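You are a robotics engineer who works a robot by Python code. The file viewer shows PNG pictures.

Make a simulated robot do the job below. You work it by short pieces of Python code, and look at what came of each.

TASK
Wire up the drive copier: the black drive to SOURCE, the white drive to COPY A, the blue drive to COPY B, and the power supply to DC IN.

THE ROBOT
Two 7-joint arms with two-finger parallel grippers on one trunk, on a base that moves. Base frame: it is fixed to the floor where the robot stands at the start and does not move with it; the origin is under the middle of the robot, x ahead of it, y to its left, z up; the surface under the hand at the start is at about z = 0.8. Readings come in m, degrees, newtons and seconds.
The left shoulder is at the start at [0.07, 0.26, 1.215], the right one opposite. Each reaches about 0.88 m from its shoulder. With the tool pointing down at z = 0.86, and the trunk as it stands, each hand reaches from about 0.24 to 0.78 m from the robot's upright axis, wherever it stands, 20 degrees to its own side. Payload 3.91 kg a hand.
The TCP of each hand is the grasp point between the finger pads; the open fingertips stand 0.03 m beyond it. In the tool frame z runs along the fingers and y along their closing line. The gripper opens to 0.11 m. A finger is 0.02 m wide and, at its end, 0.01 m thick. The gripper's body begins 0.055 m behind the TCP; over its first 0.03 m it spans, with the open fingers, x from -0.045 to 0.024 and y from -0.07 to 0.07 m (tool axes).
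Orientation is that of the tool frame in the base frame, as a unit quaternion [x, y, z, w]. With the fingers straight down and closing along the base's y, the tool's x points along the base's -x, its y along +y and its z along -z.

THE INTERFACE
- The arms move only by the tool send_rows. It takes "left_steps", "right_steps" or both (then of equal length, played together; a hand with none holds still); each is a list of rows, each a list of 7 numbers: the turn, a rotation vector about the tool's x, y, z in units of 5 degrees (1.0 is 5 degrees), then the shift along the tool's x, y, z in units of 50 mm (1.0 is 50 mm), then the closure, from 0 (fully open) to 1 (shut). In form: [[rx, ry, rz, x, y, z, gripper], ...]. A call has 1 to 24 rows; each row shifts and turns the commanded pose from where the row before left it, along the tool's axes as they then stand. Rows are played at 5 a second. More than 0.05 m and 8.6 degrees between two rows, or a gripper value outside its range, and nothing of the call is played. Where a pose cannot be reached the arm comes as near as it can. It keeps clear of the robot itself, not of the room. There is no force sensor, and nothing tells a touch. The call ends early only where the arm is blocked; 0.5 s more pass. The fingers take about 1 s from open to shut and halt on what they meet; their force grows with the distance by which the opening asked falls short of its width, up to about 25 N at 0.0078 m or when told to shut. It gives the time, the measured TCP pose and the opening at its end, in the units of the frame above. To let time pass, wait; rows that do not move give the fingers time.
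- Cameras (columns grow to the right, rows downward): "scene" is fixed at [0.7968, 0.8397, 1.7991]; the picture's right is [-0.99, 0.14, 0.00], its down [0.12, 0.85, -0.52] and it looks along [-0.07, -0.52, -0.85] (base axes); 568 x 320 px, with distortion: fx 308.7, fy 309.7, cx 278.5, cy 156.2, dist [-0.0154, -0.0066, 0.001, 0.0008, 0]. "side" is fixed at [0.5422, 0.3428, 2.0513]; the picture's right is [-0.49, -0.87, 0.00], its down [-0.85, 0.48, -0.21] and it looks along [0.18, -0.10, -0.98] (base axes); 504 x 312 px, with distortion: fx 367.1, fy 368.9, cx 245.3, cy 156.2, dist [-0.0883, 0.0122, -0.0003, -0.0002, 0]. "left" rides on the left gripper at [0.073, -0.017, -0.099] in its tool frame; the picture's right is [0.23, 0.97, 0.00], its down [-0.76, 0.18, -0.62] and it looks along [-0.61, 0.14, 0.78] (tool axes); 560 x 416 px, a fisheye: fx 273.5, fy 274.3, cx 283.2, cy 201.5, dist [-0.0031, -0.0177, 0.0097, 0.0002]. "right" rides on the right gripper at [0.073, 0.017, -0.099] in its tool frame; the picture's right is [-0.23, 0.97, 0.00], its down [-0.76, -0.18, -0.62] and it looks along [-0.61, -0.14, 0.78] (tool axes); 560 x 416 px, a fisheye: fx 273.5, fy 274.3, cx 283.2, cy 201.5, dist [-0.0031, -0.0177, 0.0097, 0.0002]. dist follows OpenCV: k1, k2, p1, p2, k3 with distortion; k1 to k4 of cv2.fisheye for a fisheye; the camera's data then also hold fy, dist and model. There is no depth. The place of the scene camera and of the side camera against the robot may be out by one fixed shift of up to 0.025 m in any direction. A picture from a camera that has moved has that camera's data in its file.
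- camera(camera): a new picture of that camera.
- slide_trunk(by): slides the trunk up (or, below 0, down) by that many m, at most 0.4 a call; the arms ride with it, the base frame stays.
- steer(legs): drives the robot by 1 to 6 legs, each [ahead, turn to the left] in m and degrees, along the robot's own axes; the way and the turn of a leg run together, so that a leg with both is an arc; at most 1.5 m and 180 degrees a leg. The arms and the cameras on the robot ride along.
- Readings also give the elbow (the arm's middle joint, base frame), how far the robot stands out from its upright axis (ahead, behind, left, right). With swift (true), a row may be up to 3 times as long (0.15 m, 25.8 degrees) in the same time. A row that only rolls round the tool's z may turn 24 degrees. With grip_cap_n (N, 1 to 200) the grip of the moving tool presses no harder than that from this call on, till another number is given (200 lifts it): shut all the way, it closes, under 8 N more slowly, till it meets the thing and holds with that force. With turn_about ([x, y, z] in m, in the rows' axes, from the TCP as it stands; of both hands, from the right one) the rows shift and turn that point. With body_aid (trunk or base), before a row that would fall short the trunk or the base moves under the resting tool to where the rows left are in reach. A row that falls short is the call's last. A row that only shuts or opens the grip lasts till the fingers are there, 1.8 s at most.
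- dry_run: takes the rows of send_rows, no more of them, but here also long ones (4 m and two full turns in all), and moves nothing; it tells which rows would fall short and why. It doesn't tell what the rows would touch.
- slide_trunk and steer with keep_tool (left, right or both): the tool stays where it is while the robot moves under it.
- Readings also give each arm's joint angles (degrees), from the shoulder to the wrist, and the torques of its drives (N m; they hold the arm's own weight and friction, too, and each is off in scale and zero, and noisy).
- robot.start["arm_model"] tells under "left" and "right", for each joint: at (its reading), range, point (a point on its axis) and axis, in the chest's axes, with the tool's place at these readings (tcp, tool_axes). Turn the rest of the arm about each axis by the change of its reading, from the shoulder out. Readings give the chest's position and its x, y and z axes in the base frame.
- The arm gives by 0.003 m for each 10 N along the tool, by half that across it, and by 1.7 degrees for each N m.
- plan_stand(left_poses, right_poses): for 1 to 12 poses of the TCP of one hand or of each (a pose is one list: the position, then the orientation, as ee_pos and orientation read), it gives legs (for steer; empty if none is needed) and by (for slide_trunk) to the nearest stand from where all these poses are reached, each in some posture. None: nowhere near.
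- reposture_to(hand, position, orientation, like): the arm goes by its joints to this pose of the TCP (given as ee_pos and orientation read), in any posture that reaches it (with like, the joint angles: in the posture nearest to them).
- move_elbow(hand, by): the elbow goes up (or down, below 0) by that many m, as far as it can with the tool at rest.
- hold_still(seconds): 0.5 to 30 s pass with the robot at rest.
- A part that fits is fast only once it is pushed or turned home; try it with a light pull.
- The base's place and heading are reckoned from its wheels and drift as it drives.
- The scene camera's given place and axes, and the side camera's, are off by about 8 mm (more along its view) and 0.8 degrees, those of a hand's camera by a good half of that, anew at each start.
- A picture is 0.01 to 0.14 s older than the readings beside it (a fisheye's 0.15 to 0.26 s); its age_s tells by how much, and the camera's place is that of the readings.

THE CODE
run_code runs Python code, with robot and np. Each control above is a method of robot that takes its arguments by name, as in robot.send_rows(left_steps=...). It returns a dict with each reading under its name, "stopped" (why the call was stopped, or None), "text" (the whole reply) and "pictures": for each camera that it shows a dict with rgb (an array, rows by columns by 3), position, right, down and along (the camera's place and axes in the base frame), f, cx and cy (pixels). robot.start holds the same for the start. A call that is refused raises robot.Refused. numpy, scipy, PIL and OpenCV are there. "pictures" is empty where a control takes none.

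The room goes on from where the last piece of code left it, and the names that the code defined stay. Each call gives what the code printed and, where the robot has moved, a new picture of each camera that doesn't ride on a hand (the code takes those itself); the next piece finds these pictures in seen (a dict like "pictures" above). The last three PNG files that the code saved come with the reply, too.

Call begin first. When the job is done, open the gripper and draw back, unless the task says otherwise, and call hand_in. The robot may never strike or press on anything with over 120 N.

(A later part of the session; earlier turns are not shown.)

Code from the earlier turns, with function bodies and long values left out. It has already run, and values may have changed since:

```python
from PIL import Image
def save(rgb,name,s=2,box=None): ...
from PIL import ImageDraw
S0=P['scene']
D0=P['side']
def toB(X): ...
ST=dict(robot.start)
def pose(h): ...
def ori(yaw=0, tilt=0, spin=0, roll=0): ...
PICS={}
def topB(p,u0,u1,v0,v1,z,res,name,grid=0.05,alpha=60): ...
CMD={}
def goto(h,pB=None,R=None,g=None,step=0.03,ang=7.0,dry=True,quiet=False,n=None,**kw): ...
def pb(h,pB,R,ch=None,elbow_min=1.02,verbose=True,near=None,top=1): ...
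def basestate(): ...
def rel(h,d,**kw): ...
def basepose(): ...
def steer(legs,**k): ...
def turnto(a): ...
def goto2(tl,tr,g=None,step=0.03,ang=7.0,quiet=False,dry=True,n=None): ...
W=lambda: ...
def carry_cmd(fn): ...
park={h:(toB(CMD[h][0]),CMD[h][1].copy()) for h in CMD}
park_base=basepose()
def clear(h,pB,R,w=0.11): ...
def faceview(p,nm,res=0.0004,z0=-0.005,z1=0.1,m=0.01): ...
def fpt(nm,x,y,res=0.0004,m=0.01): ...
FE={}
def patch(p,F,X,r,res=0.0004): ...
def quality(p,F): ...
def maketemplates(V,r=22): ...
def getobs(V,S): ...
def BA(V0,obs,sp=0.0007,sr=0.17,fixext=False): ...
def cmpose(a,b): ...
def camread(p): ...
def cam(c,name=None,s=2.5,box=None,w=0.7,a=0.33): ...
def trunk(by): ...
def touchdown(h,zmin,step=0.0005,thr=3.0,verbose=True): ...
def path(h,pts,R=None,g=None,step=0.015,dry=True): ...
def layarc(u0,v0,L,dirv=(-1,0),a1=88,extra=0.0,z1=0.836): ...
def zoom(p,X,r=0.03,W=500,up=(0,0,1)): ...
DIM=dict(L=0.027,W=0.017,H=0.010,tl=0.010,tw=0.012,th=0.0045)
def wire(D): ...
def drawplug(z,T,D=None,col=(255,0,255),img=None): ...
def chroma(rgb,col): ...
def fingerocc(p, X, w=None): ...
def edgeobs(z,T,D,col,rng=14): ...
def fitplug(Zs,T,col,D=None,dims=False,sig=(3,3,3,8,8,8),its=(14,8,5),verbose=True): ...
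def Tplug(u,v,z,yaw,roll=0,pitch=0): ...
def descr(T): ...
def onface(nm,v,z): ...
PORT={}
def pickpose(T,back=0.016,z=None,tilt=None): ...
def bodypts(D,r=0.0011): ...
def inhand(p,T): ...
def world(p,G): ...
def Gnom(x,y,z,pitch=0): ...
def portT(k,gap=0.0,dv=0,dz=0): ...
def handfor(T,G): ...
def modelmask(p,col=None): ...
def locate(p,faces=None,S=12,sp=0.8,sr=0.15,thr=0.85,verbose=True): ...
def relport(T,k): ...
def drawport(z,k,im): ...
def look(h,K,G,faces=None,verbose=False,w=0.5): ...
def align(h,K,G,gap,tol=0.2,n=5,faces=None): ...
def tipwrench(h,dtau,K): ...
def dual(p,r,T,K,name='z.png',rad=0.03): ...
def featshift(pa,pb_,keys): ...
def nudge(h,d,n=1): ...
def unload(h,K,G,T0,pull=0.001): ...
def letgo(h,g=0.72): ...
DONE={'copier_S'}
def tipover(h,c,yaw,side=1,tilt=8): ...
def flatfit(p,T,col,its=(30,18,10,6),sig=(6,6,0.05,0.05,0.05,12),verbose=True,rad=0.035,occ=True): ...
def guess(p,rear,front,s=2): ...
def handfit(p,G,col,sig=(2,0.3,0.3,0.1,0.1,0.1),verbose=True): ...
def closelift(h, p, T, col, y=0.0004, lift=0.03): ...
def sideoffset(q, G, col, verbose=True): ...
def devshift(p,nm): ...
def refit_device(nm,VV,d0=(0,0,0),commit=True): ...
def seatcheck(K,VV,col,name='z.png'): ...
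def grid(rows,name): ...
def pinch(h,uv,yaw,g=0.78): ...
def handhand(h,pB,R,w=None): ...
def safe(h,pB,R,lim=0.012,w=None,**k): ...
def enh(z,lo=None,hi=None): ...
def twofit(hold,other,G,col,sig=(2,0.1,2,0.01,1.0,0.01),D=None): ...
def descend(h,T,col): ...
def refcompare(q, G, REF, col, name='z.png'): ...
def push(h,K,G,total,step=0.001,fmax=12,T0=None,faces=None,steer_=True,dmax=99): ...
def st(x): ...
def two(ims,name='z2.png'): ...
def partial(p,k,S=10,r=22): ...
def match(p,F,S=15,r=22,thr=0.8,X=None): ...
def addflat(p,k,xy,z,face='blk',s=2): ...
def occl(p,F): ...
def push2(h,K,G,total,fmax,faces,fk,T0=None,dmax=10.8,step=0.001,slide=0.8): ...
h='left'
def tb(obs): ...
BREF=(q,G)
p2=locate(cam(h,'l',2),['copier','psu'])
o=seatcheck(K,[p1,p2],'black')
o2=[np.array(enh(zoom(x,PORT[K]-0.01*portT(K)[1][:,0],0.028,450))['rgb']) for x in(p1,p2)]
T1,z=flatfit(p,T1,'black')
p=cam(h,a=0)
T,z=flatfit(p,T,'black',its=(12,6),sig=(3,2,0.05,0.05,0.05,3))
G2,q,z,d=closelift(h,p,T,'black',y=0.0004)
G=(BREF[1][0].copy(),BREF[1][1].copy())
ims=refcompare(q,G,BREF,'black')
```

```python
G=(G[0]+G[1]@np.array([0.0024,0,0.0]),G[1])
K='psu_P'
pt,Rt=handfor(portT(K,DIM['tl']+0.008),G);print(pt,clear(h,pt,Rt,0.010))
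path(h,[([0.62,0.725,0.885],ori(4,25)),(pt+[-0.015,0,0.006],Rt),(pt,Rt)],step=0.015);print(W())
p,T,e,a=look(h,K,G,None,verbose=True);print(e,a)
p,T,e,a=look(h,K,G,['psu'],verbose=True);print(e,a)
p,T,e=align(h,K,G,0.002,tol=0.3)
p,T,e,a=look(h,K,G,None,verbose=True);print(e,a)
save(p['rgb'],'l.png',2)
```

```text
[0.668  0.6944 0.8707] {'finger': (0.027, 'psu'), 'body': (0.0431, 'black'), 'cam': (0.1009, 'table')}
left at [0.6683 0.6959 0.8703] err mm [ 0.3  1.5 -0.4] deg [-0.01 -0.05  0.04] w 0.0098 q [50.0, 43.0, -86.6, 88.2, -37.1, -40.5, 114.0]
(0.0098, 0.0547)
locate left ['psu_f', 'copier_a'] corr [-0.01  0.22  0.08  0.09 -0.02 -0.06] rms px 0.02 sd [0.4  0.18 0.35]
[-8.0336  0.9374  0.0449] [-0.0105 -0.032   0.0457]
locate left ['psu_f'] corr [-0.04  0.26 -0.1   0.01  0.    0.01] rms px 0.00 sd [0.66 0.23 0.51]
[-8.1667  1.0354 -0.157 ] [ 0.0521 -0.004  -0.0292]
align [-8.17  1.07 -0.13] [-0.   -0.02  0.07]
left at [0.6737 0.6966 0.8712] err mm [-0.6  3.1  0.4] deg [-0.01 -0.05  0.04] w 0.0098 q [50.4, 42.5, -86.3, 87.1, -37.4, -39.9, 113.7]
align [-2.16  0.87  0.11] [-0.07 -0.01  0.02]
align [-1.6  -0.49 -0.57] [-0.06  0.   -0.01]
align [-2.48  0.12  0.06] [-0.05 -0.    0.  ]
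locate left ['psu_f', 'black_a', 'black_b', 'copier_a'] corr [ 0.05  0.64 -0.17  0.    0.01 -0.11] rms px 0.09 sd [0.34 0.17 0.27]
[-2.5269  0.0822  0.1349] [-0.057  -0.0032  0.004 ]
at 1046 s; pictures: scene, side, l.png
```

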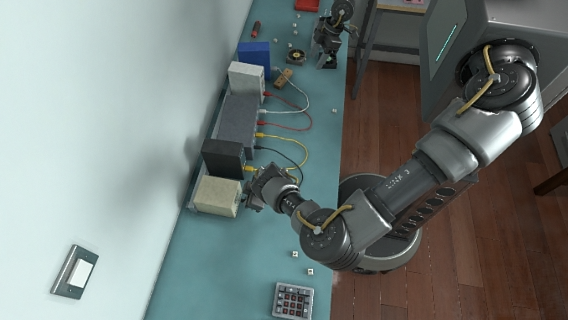

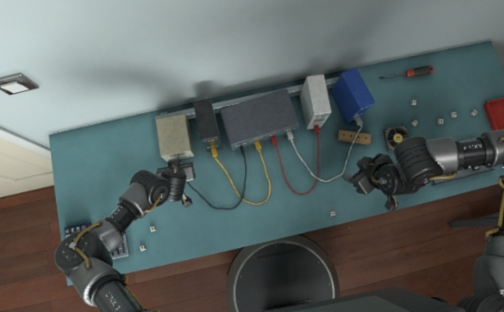

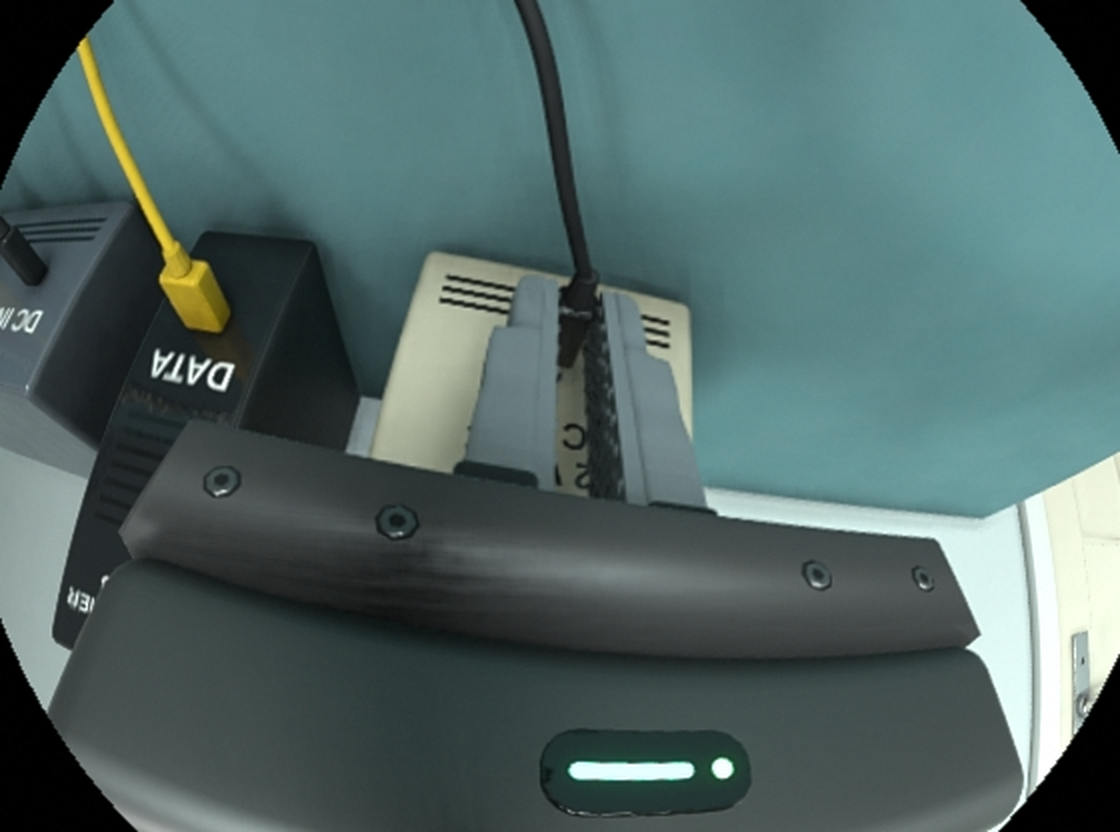

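```python
nudge(h,portT(K)[1]@np.array([0,0,0.0001]))
p,T,e,T0=push2(h,K,G,0.011,9,['copier','black'],'psu_f',dmax=10.5)
```

```text
s 1.0 tip [-1.64  0.66  0.25] ang [-0.08 -0.02  0.05] F [ 0.5 -0.2 -0.7] 0.0098 lag 0.6 [-0.39 -0.01  0.97  1.  ]
s 2.0 tip [-0.72  0.47  0.45] ang [-0.08 -0.12  0.06] F [ 0.5  0.1 -0.3] 0.0098 lag 0.7 [-0.34 -0.07  0.97  1.  ]
s 3.0 tip [-0.1   0.4   0.45] ang [0.01 0.07 0.14] F [ 1.3 -1.3 -0.2] 0.0098 lag 1.0 [-0.31 -0.01  0.97  1.  ]
s 4.0 tip [0.55 0.32 0.39] ang [0.02 0.08 0.15] F [ 2.1 -2.3 -0.1] 0.0098 lag 1.3 [-0.23 -0.05  0.97  1.  ]
s 5.0 tip [0.87 0.3  0.41] ang [-0.02  0.07  0.17] F [ 2.2 -2.4 -0.2] 0.0098 lag 2.0 [-0.25 -0.14  0.96  1.  ]
s 6.0 tip [1.81 0.19 0.3 ] ang [-0.09  0.11  0.12] F [ 3.7 -1.9 -1.4] 0.0098 lag 2.1 [-0.16 -0.21  0.95  1.  ]
s 7.0 tip [2.33 0.09 0.2 ] ang [-0.16  0.16  0.1 ] F [ 3.8 -2.2 -0.1] 0.0098 lag 2.5 [-0.07 -0.3   0.96  1.  ]
s 8.0 tip [2.37 0.45 0.54] ang [-0.02  0.2   0.13] F [ 5.3 -2.1 -1.3] 0.0098 lag 3.5 [-0.34 -0.02  0.97  1.  ]
s 9.0 tip [2.57 0.44 0.53] ang [-0.03  0.27  0.12] F [ 5.9 -1.9 -1.4] 0.0098 lag 4.2 [-0.35 -0.02  0.97  1.  ]
s 10.0 tip [2.77 0.59 0.66] ang [-0.02  0.3   0.12] F [ 7.2 -1.5 -1.3] 0.0098 lag 5.0 [-0.41  0.05  0.97  1.  ]
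s 11.0 tip [3.84 0.42 0.47] ang [-0.01  0.4   0.17] F [ 9.  -2.4 -1.4] 0.0098 lag 4.9 [-0.32 -0.02  0.97  1.  ]
at 1057 s; pictures: scene, side
```

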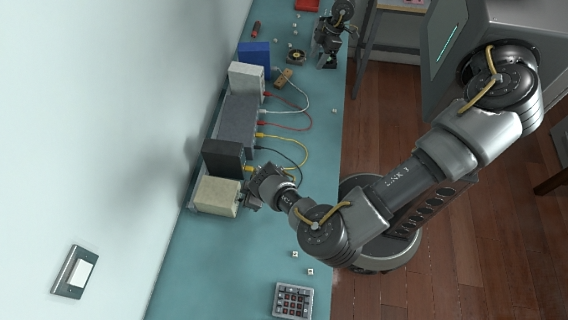

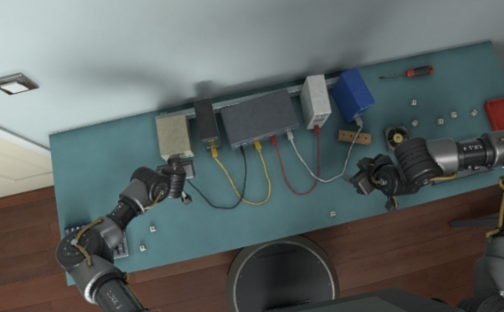

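```python
p,T,e,T0=push2(h,K,G,0.012,14.5,['copier','black'],'psu_f',T0=T0,dmax=11.5)
save(p['rgb'],'l.png',2)
```

```text
s 1.0 tip [4.04 0.45 0.55] ang [-0.    0.5   0.22] F [ 9.6 -2.5 -1.3] 0.0098 lag 5.7 [-0.35 -0.02  0.97  1.  ]
s 2.0 tip [6.14 0.68 0.86] ang [0.08 0.39 0.25] F [ 8.1 -2.2 -0.9] 0.0098 lag 4.6 [-0.51  0.06  0.97  1.  ]
s 3.0 tip [6.25 0.67 0.81] ang [0.01 0.44 0.18] F [ 8.4 -1.9 -1.2] 0.0098 lag 5.5 [-0.47  0.08  0.96  1.  ]
s 4.0 tip [7.69 0.5  0.63] ang [-0.07  0.39  0.11] F [ 8.3 -0.9 -0.6] 0.0098 lag 5.1 [-0.36 -0.05  0.97  1.  ]
s 5.0 tip [ 8.96 -0.1   0.12] ang [0.01 0.44 0.06] F [ 9.1 -1.4 -1.1] 0.0098 lag 4.8 [ 0.13 -0.2   0.95  1.  ]
s 6.0 tip [ 8.99 -0.13 -0.  ] ang [-0.01  0.52  0.03] F [10.2 -1.6 -1.5] 0.0098 lag 5.7 [ 0.18 -0.13  0.96  1.  ]
s 7.0 tip [ 9.2  -0.25 -0.13] ang [0.   0.66 0.1 ] F [12.7 -2.6 -1.8] 0.0098 lag 6.4 [ 0.31 -0.15  0.96  1.  ]
s 8.0 tip [ 9.2  -0.26 -0.18] ang [-0.03  0.77  0.11] F [14.8 -2.6 -2.6] 0.0098 lag 7.4 [ 0.34 -0.13  0.96  1.  ]
at 1064 s; pictures: scene, side, l.png
```

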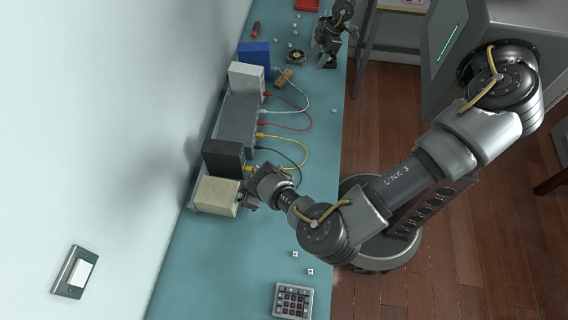

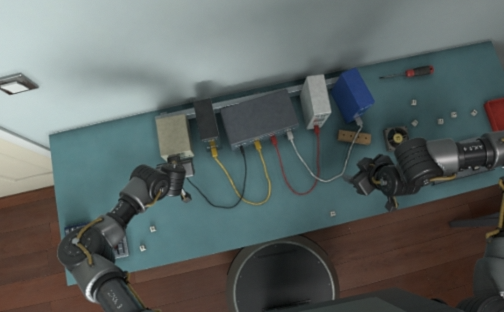

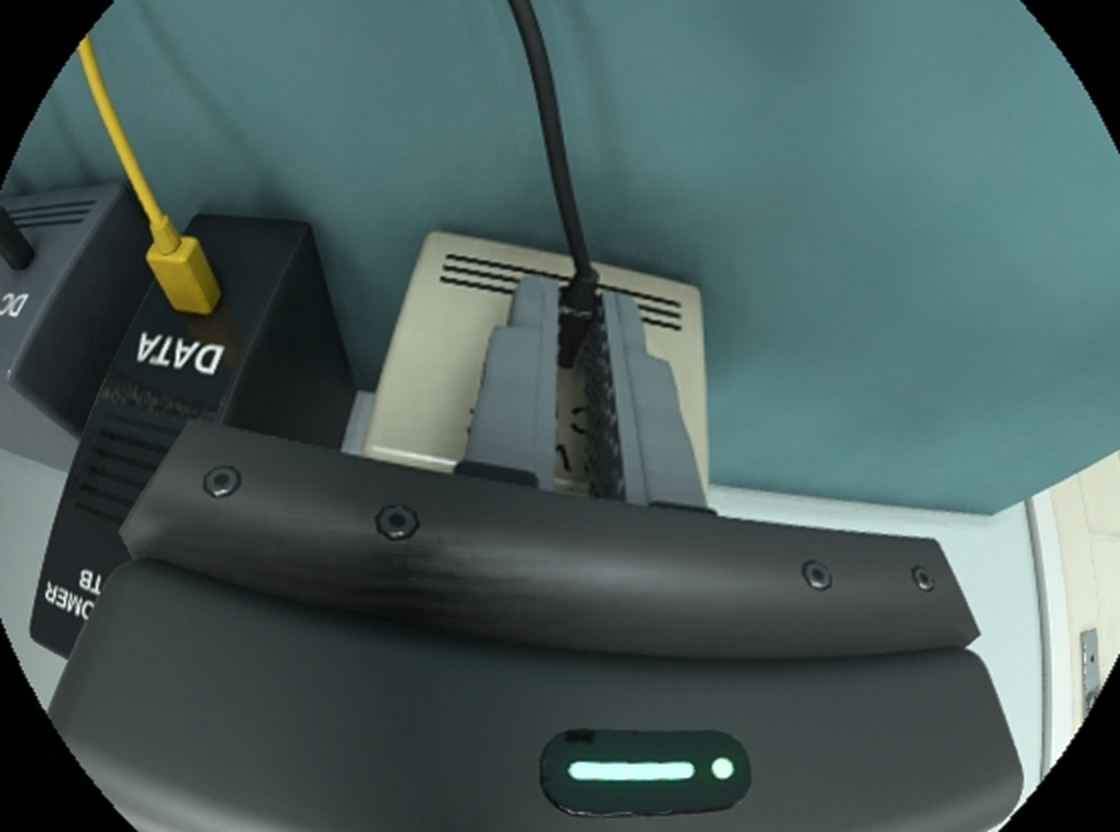

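```python
unload(h,K,G,T0)
letgo(h,g=0.76);DONE.add(K);FE[K]['T']=None
p1=locate(cam(h),['copier','psu'])
safe(h,[0.675,0.755,0.90],ori(-55,20),g=0.3)
p2=locate(cam(h,'l',2),['copier','psu'])
o=seatcheck(K,[p1,p2],'black')
o2=[np.array(enh(zoom(x,PORT[K]-0.01*portT(K)[1][:,0],0.028,450))['rgb']) for x in(p1,p2)]
Image.fromarray(np.vstack([np.hstack(o2),np.hstack(o)])).save('z.png')
```

```text
tip [8.67 0.09 0.16] F [ 7.6 -2.1 -2.6] lag 3.4
tip [8.74 0.07 0.16] F [ 2.5 -0.9 -2.1] lag 0.3
tip [8.74 0.09 0.13] F [-1.8 -0.9 -0.9] lag -0.6
tip [8.73 0.09 0.13] F [ 0.  -0.4 -1.5] lag 0.4
locate left ['psu_e', 'psu_f', 'copier_a', 'copier_b'] corr [-0.55  0.66  0.28  0.01 -0.02 -0.13] rms px 0.04 sd [0.33 0.28 0.28]
clearance 0.0094 0.4719534667145819 {'finger': (0.0149, 'psu'), 'body': (0.0787, 'psu'), 'cam': (0.1219, 'keypad')}
Traceback (most recent call last):
  File "code157", line 4, in <module>
    safe(h,[0.675,0.755,0.90],ori(-55,20),g=0.3)
    ~~~~^^^^^^^^^^^^^^^^^^^^^^^^^^^^^^^^^^^^^^^^
  File "code91", line 11, in safe
    if c<lim or hh<0.025: print('clearance',c,hh,clear(h,pB,R,w));raise RuntimeError('too close')
                                                                  ^^^^^^^^^^^^^^^^^^^^^^^^^^^^^^^
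RuntimeError: too close
at 1072 s; pictures: scene, side
```

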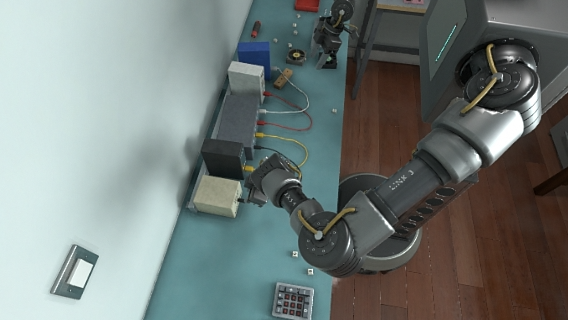

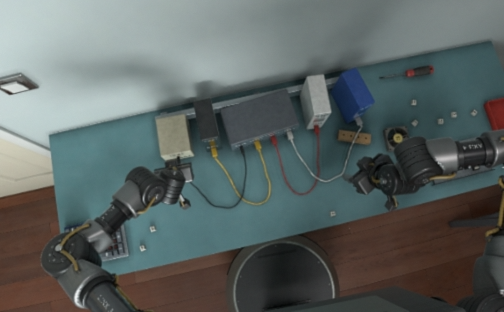

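```python
safe(h,[0.655,0.72,0.935],ori(-25,20),g=0.4)
safe(h,[0.68,0.755,0.925],ori(-65,15),g=0.3)
p2=locate(cam(h,'l',2),['copier','psu'])
o=seatcheck(K,[p1,p2],'black')
o2=[np.array(enh(zoom(x,PORT[K]-0.01*portT(K)[1][:,0],0.028,450))['rgb']) for x in(p1,p2)]
Image.fromarray(np.vstack([np.hstack(o2),np.hstack(o)])).save('z.png')
```

```text
left at [0.653  0.7228 0.9355] err mm [-2.   2.8  0.5] deg [-0.23 -0.28  0.3 ] w 0.0659 q [58.4, 51.9, -87.0, 95.4, -47.3, -24.2, 95.5]
left at [0.6795 0.7576 0.9248] err mm [-0.5  2.6 -0.2] deg [-0.38 -0.13 -0.22] w 0.0768 q [66.5, 46.9, -95.4, 75.0, -51.9, 0.1, 50.1]
locate: no features
fit dx [-0.39 -0.1   0.11  1.28  0.77 -0.21  0.    0.    0.  ] n [63, 71] rms mm 0.15 sd [0.1  0.07 0.12 0.67 0.46 0.24]
psu_P shoulder vs face mm [-0.39 -0.1   0.11]
at 1076 s; pictures: scene, side, l.png, z.png
```

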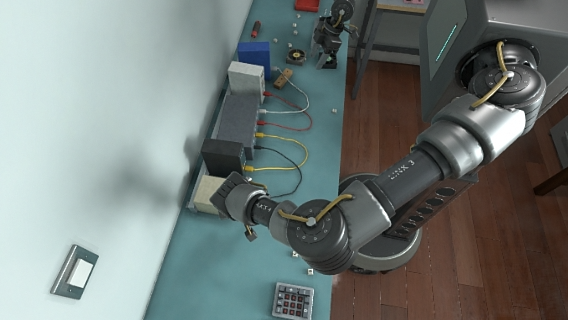

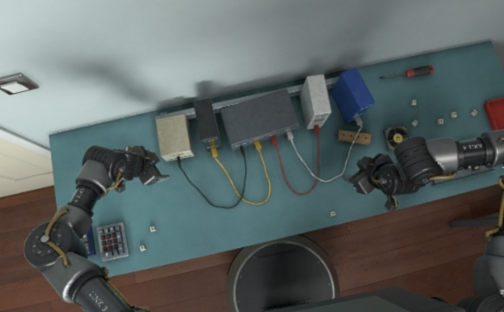

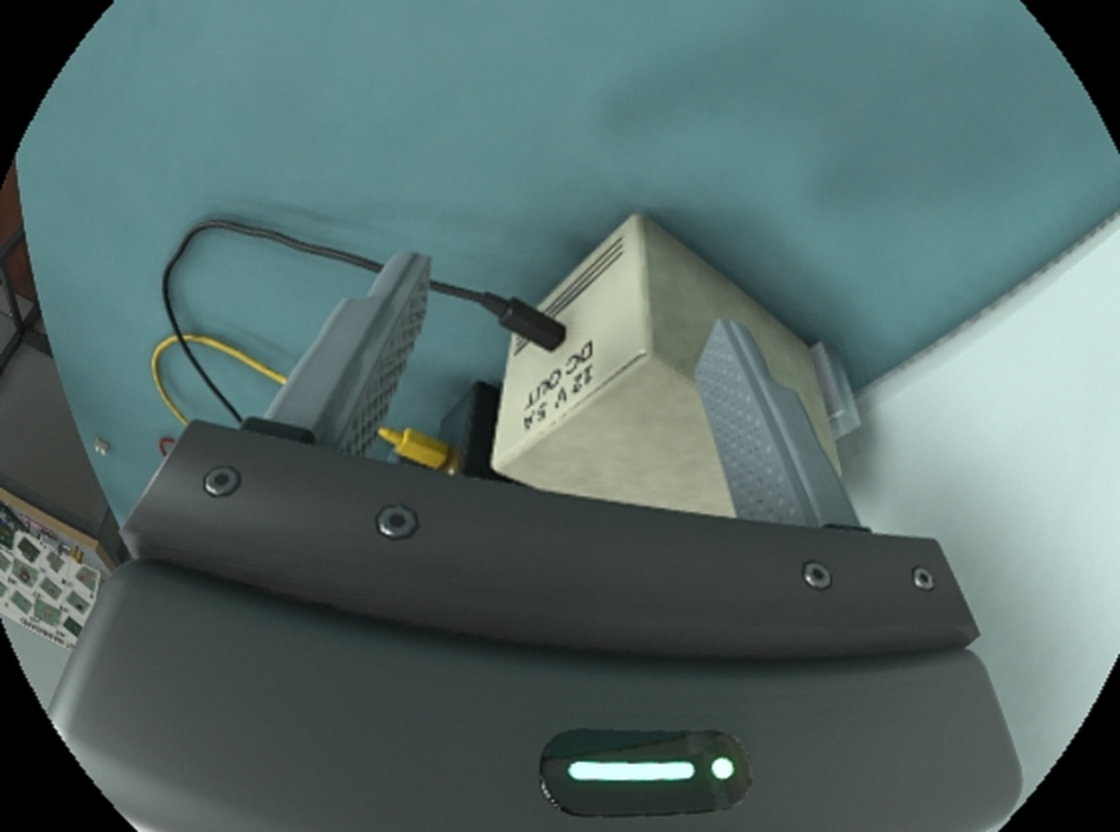

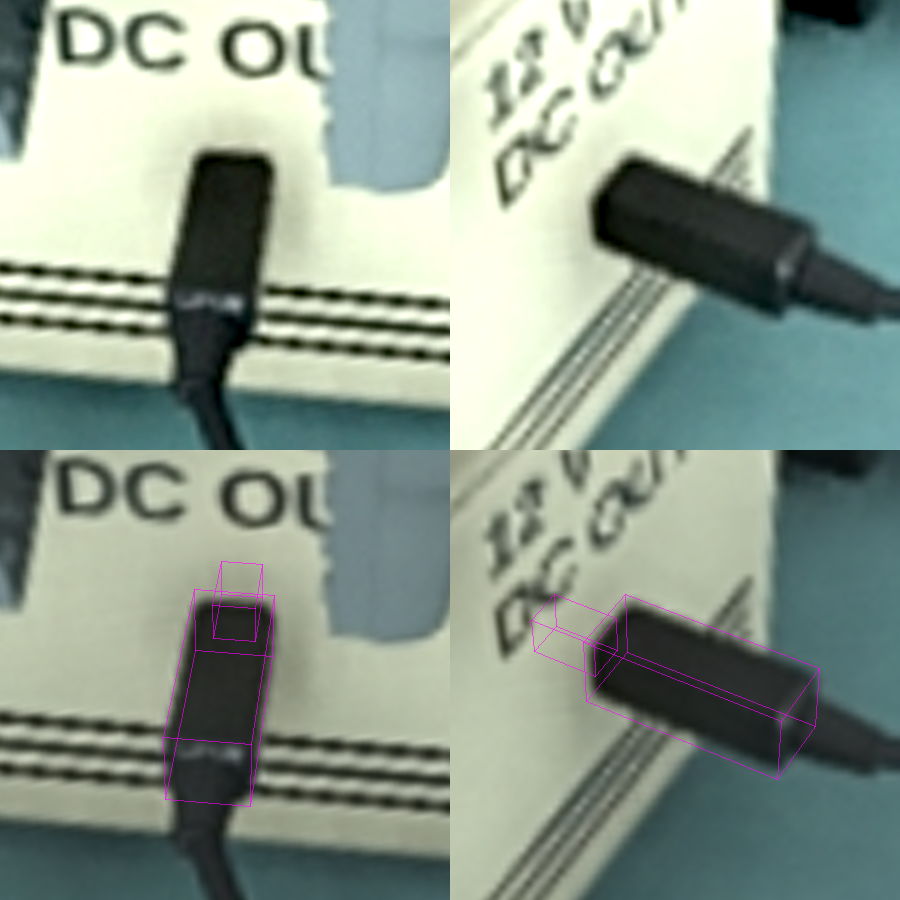

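```python
safe(h,[0.60,0.78,1.0],ori(-50,15),g=0.5)
safe(h,[0.50,0.85,1.17],ori(-30,10),g=0.5)
safe('right',[0.50,-0.05,1.17],ori(30,10),g=0.5)
S=robot.camera(camera='side')['pictures']['side'];SW=S
print(type(D0),type(S0),list(PICS.keys()))
topB(robot.start['pictures']['side'],0.34,0.90,-0.10,0.90,0.803,0.0008,'t0',0.05)
topB(S,0.34,0.90,-0.10,0.90,0.803,0.0008,'t1',0.05)
```

```text
left at [0.6001 0.7828 0.9987] err mm [ 0.1  2.8 -1.3] deg [0.03 0.25 0.03] w 0.0548 q [68.5, 63.6, -91.2, 103.7, -57.3, -10.2, 74.6]
left at [0.4997 0.8531 1.172 ] err mm [-0.3  3.1  2. ] deg [-0.06  0.01  0.  ] w 0.0548 q [87.9, 83.2, -82.4, 128.5, -84.8, 0.7, 105.1]
right at [ 0.4955 -0.0528  1.1706] err mm [-4.5 -2.8  0.6] deg [ 0.25 -0.07  0.11] w 0.0547 q [96.5, 81.4, -92.0, 134.7, -83.1, -0.1, 113.7]
<class 'dict'> <class 'dict'> ['a1', 'a1v', 'a2', 'a3', 'a4', 'a6', 'a7', 'b6', 'b7', 'n0', 'n0r', 'c1', 'c2', 'c2v', 'c3', 'c3v', 'd1', 'd2', 'd3', 'd4', 'd5', 'd6', 'd7', 'd8', 'e1', 'e2', 'f1', 'f2', 'f3', 'f4', 'g0', 'g0l', 'park_r', 'park_l', 'h1', 'h2', 'i1', 'i2', 'y1', 'y2', 'y3', 'y4', 'r1', 'l1', 'l2', 'l3', 'l4', 'l5', 'l6', 'l7', 'r2', 'l8', 'l9', 'l10', 'r6', 'r7', 'k1', 'k2', 'k3', 'k4', 'k5', 'k6', 'm1', 'la', 'm2', 'w3', 'w4', 'r', 'l']
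at 1082 s; pictures: scene, side, t0.png, t1.png
```

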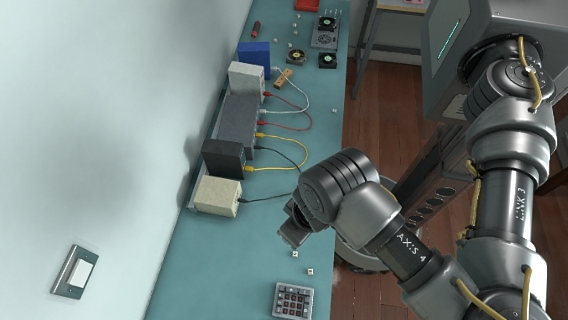

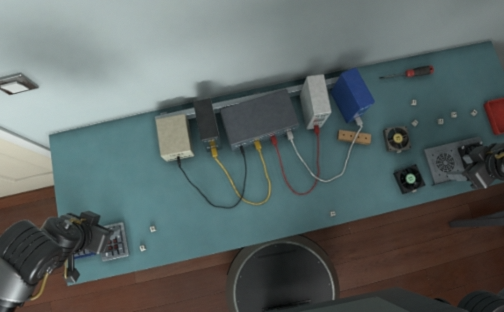

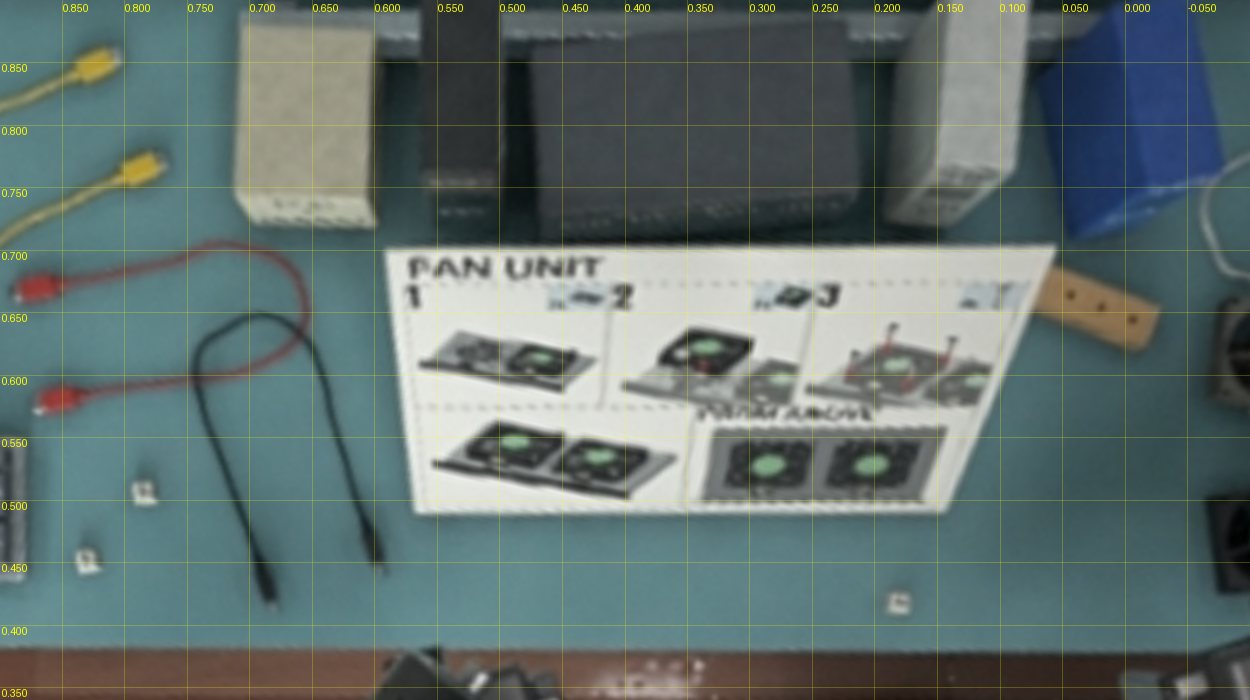

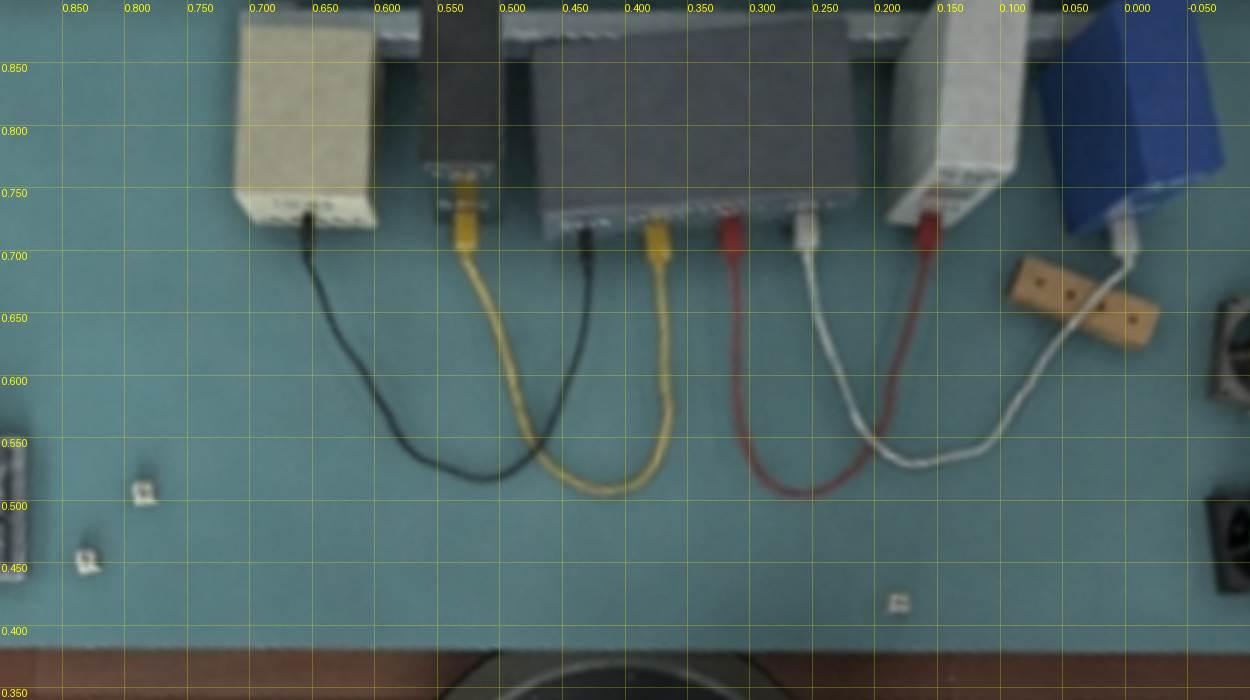

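```python
ks=['a1','a2','a3','a4','a6','a7','b6','b7','n0','n0r','c1','c2','c3','d1','d2','d3','d4','d5','d6','d7','d8','e1','e2','f1','f2','f3','f4','g0','g0l','park_r','park_l']
sheet=Image.new('RGB',(280*6,208*6))
for i,k in enumerate(ks):
    im=Image.fromarray(PICS[k]['rgb']).resize((280,208));ImageDraw.Draw(im).text((4,4),k,fill=(255,255,0));sheet.paste(im,(280*(i%6),208*(i//6)))
sheet.save('z.png')
save(robot.start['pictures']['scene']['rgb'],'s.png',6,(180,50,360,230))
```

```text
at 1082 s; pictures: z.png, s.png
```

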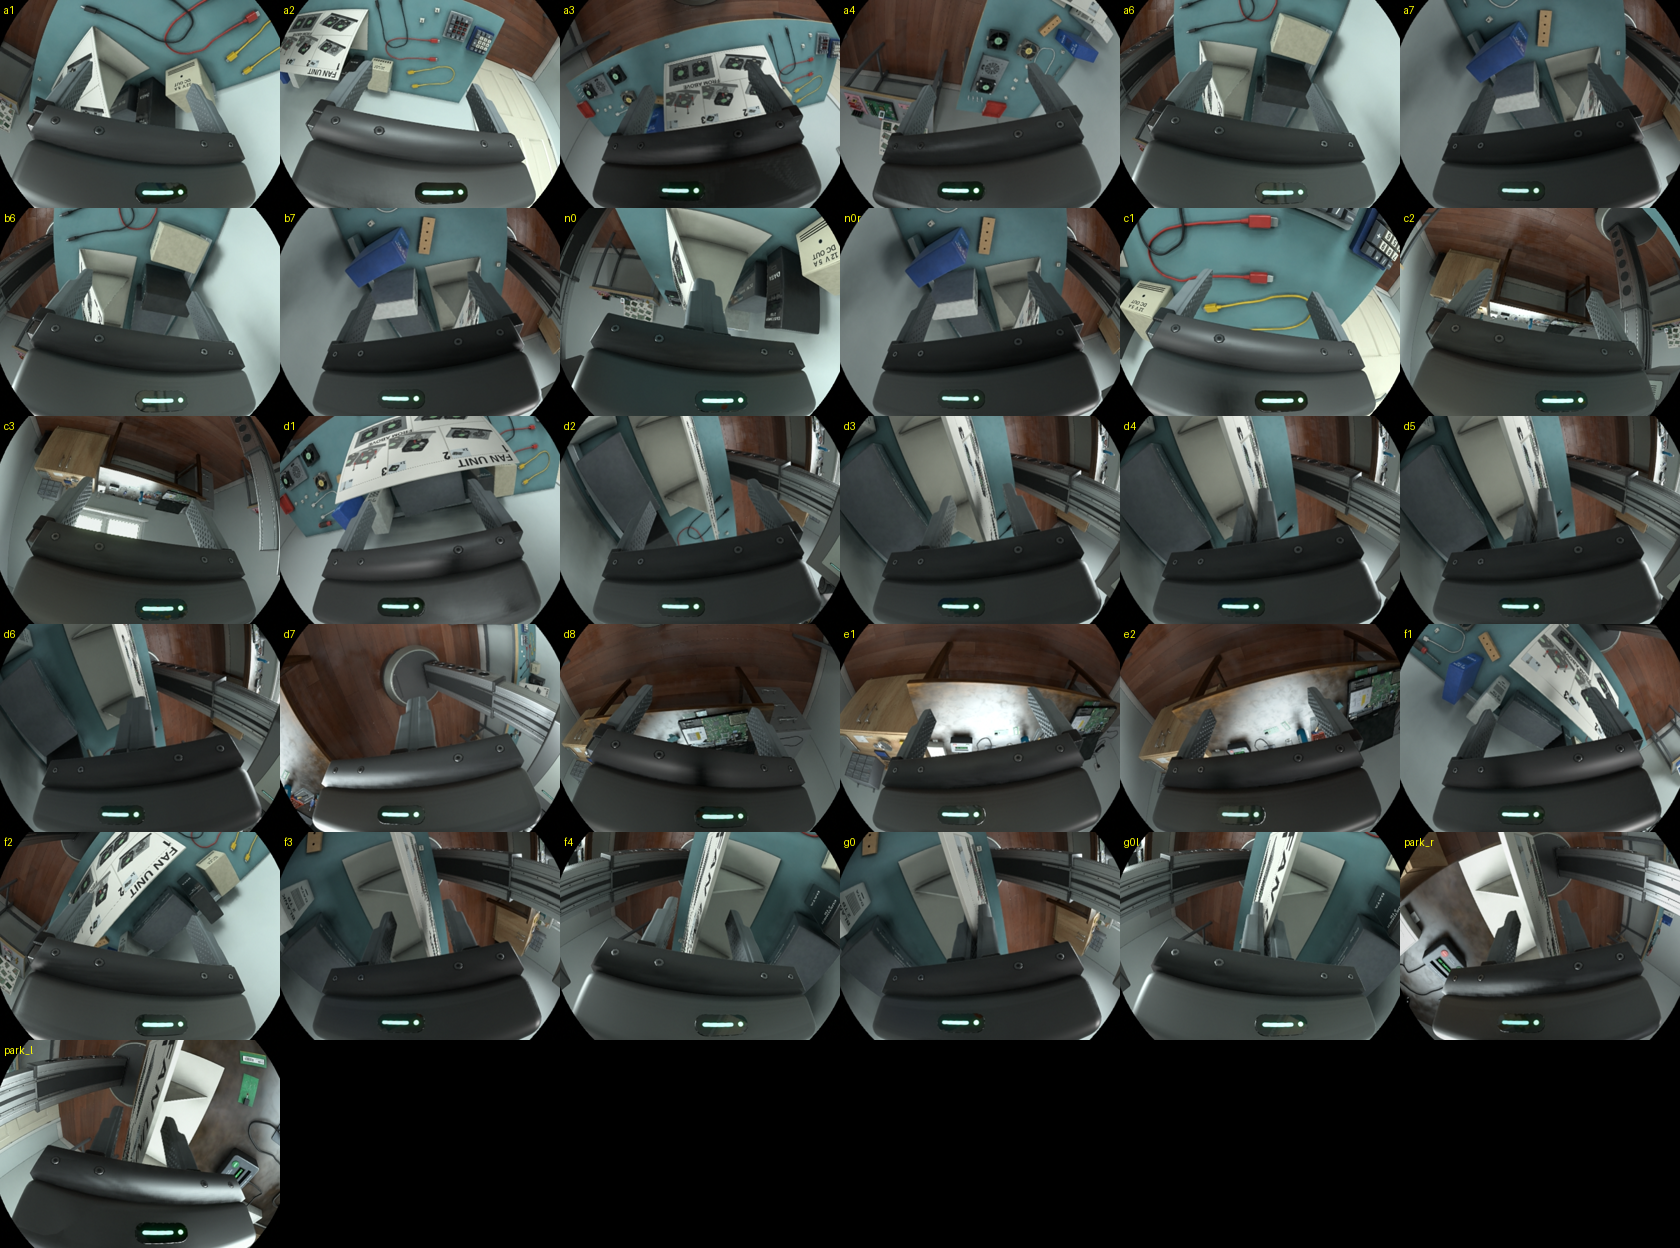

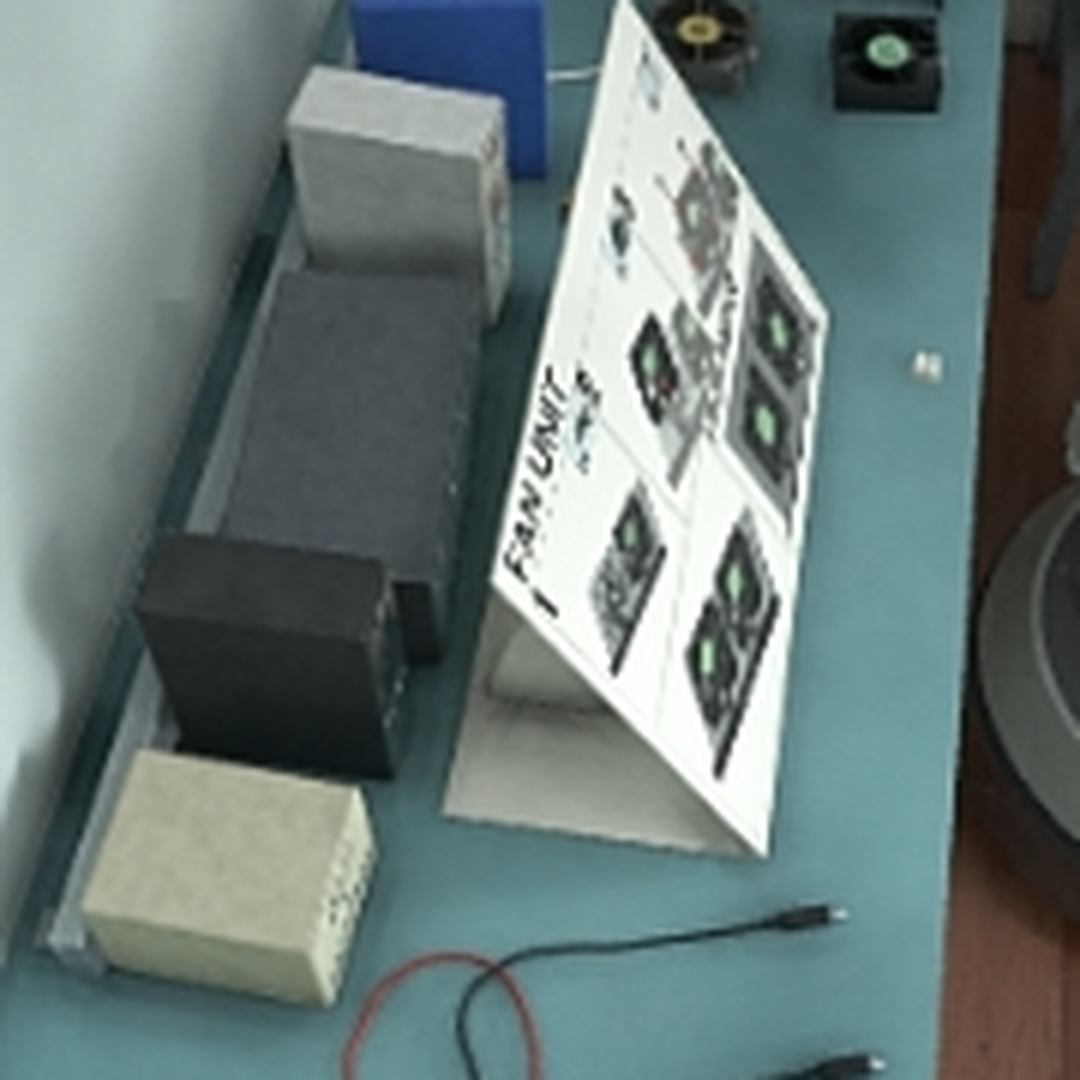

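```python
save(PICS['n0']['rgb'],'a.png',2);save(PICS['park_l']['rgb'],'b.png',2);save(PICS['a1']['rgb'],'c.png',2)
print(park,park_base)
```

```text
{'left': (array([-1.1008,  0.7993,  0.9952]), array([[-0.2462, -0.8394,  0.4846],
       [-0.9692,  0.2132, -0.1231],
       [ 0.    , -0.5   , -0.866 ]])), 'right': (array([-1.1099,  1.0292,  0.9954]), array([[ 0.2462,  0.8394,  0.4846],
       [ 0.9692, -0.2132, -0.1231],
       [ 0.    ,  0.5   , -0.866 ]]))} (np.float64(-0.6317404376431395), np.float64(0.9370739348879866), 179.9)
at 1082 s; pictures: a.png, b.png, c.png
```

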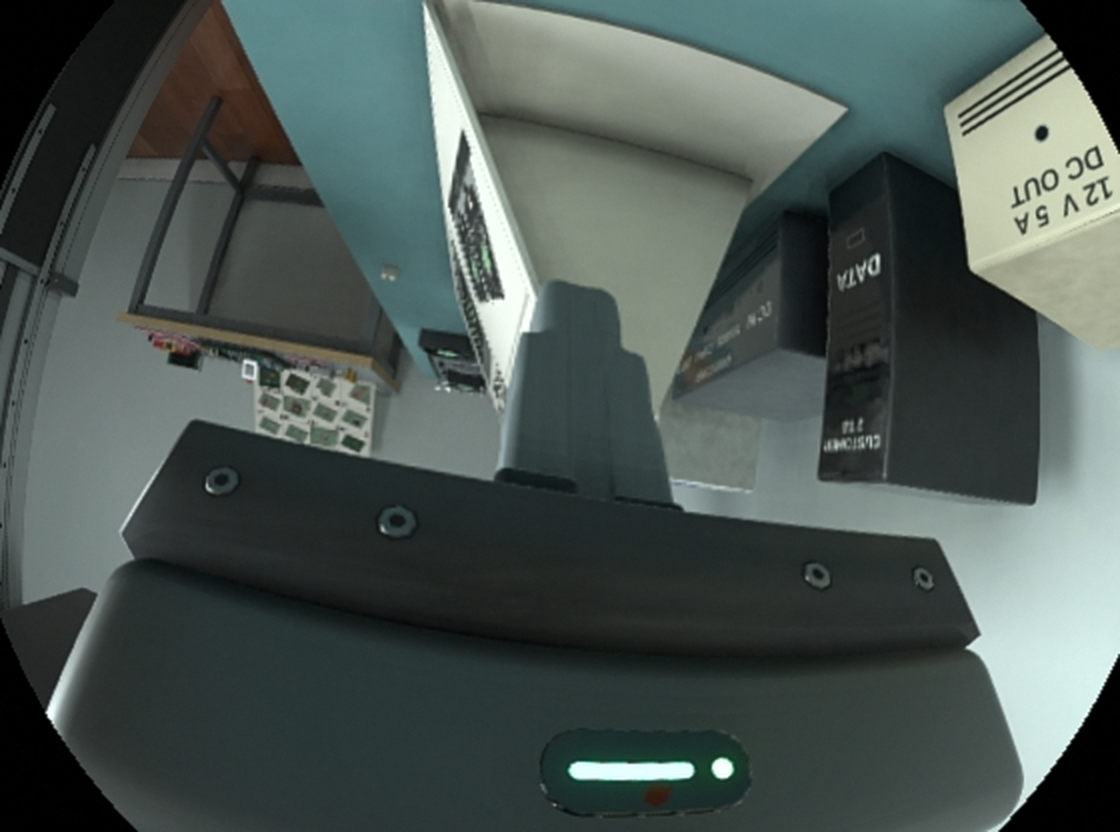

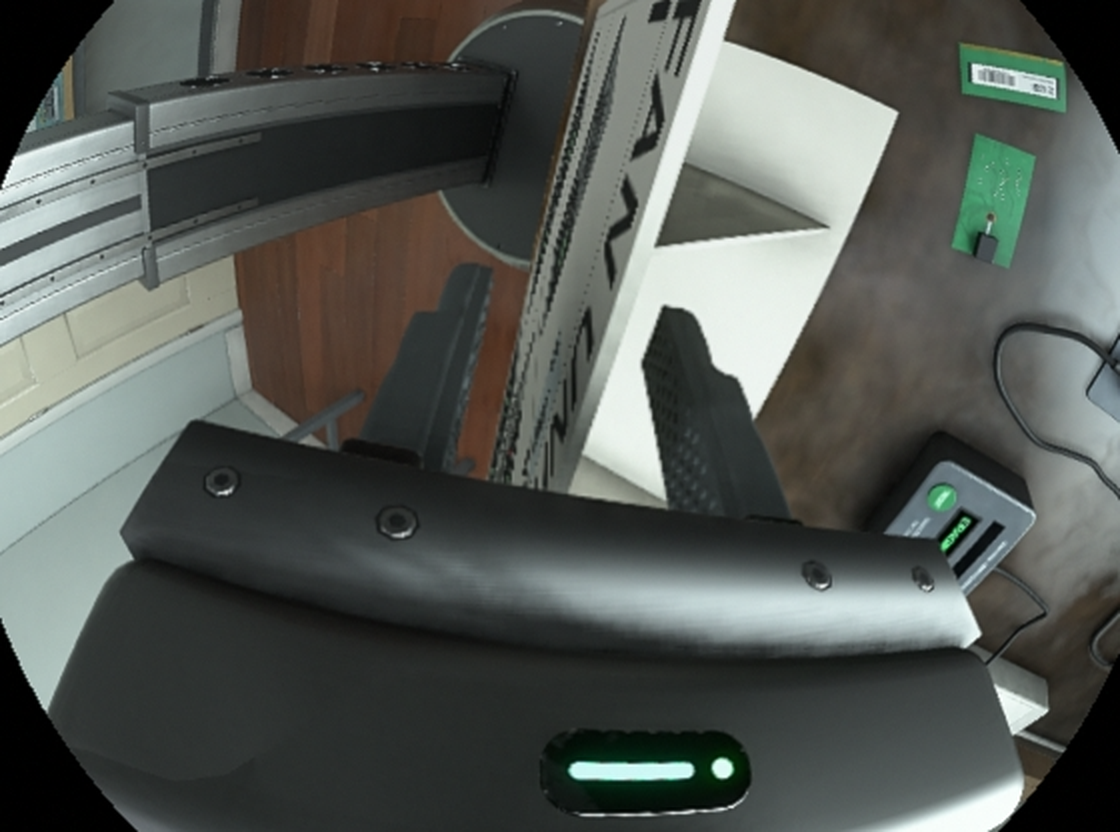

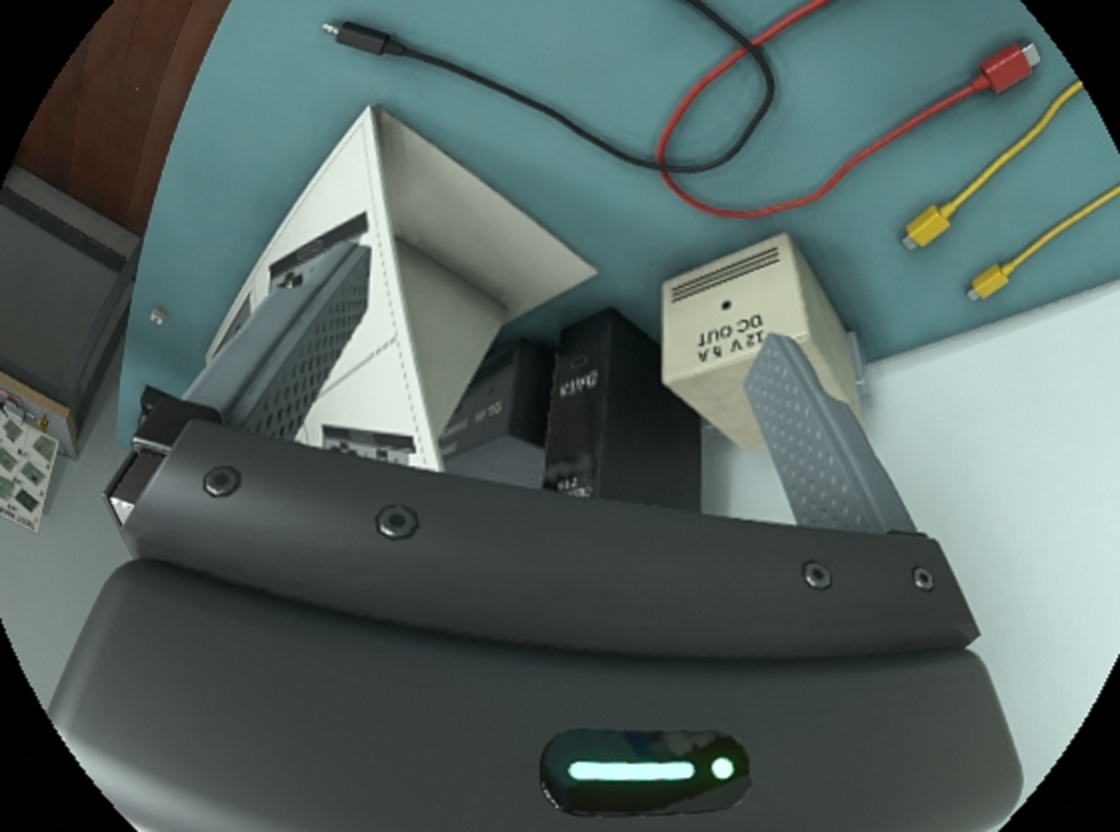

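```python
RL,RR_=ori(0,-30,90),ori(0,-30,-90)
print(toB(RL[:,2]),ST['stands out'],ST['chest position'])
bu,bv,_=basepose()
for ahead in(0.32,0.36,0.42,0.50,0.54):
    for dv in(0.03,-0.03):
        print(ahead,dv)
        pb('left',[bu+ahead,bv+0.115+dv,1.043],RL,top=2);pb('right',[bu+ahead,bv-0.115+dv,1.043],RR_,top=2)
```

```text
[-0.5   -0.    -0.866] [0.411, 0.284, 0.703, 0.7] [0.2356, 0.329, 1.4131]
0.32 0.03
left [0.45  0.529 1.043] 24 [  90.   18. -121.  115.  -60.   18.   94.] [0.57 0.74 1.4 ]
right [0.45  0.299 1.043] 27 [  90.    9. -120.  111.  -57.   20.  100.] [0.58 0.09 1.4 ]
0.32 -0.03
left [0.45  0.469 1.043] 26 [  90.    9. -119.  110.  -58.   20.   99.] [0.58 0.68 1.4 ]
right [0.45  0.239 1.043] 24 [  91.   17. -123.  115.  -57.   18.   95.] [0.57 0.04 1.4 ]
0.36 0.03
left [0.49  0.529 1.043] 23 [  91.   16. -122.  106.  -61.   23.   87.] [0.57 0.73 1.41]
right [0.49  0.299 1.043] 26 [  91.    8. -121.  102.  -58.   25.   93.] [0.58 0.1  1.41]
0.36 -0.03
left [0.49  0.469 1.043] 25 [  92.    8. -122.  102.  -57.   25.   93.] [0.58 0.67 1.41]
right [0.49  0.239 1.043] 24 [  92.   16. -123.  107.  -59.   23.   88.] [0.57 0.04 1.41]
0.42 0.03
left [0.55  0.529 1.043] 22 [  93.   12. -125.   92.  -61.   31.   77.] [0.58 0.7  1.42]
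right [0.55  0.299 1.043] 23 [  92.    5. -124.   88.  -60.   33.   83.] [0.58 0.12 1.41]
0.42 -0.03
left [0.55  0.469 1.043] 23 [  92.    5. -124.   88.  -60.   33.   82.] [0.58 0.65 1.41]
right [0.55  0.239 1.043] 22 [  93.   13. -125.   93.  -62.   31.   78.] [0.58 0.06 1.41]
0.5 0.03
left [0.63  0.529 1.043] 16 [  92.    4. -130.   67.  -68.   43.   60.] [0.58 0.65 1.4 ]
right [0.63  0.299 1.043] 15 [  92.   -3. -132.   63.  -64.   47.   66.] [0.58 0.17 1.4 ]
0.5 -0.03
left [0.63  0.469 1.043] 15 [  90.   -4. -129.   60.  -69.   46.   62.] [0.58 0.6  1.4 ]
right [0.63  0.239 1.043] 17 [  92.    5. -130.   68.  -67.   43.   61.] [0.58 0.12 1.41]
0.54 0.03
left [0.67  0.529 1.043] 7 [  89.   -5. -140.   47.  -72.   55.   47.] [0.58 0.6  1.38]
left [0.67  0.529 1.043] 2 [ 87. -14. 145.  40.  82.  53. 164.] [0.57 0.57 1.37]
right [0.67  0.299 1.043] 3 [  88.  -12. -144.   42.  -69.   62.   52.] [0.57 0.22 1.38]
0.54 -0.03
left [0.67  0.469 1.043] 2 [  88.  -13. -145.   40.  -69.   64.   52.] [0.56 0.54 1.37]
right [0.67  0.239 1.043] 10 [  89.   -3. -137.   48.  -74.   54.   47.] [0.58 0.17 1.38]
right [0.67  0.239 1.043] 2 [ 88. -15. 143.  42.  82.  51. 163.] [0.57 0.21 1.37]
at 1082 s; pictures: none, as the robot has not moved
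```

```python
goto2(([bu+0.44,bv+0.125,1.17],RL),([bu+0.44,bv-0.125,1.17],RR_),g=0.5)
print(ST['stands out'])
carry_cmd(lambda:steer([[-0.40,0]]));basestate()
carry_cmd(lambda:turnto(-90));basestate()
cam('left','l',1.5);cam('right','r',1.5)
```

```text
left at [0.5695 0.5119 1.17  ] err mm [-0.8  2.8  0. ] deg [-0.15  0.06  0.05] w 0.0548 q [105.7, 12.2, -118.3, 95.1, -69.5, 42.8, 79.0]
right at [0.5674 0.2576 1.1722] err mm [-2.8 -1.5  2.2] deg [-0.01 -0.08 -0.16] w 0.0547 q [104.6, 14.0, -115.6, 96.5, -71.8, 41.3, 79.8]
[0.591, 0.284, 0.385, 0.395]
base B [-0.2625  0.374 ] head 0.5 chest [-0.2581  0.3786  1.4147]
base B [-0.2592  0.3764] head -90.1 chest [-0.26   0.378  1.415]
at 1094 s; pictures: scene, side, l.png, r.png
```

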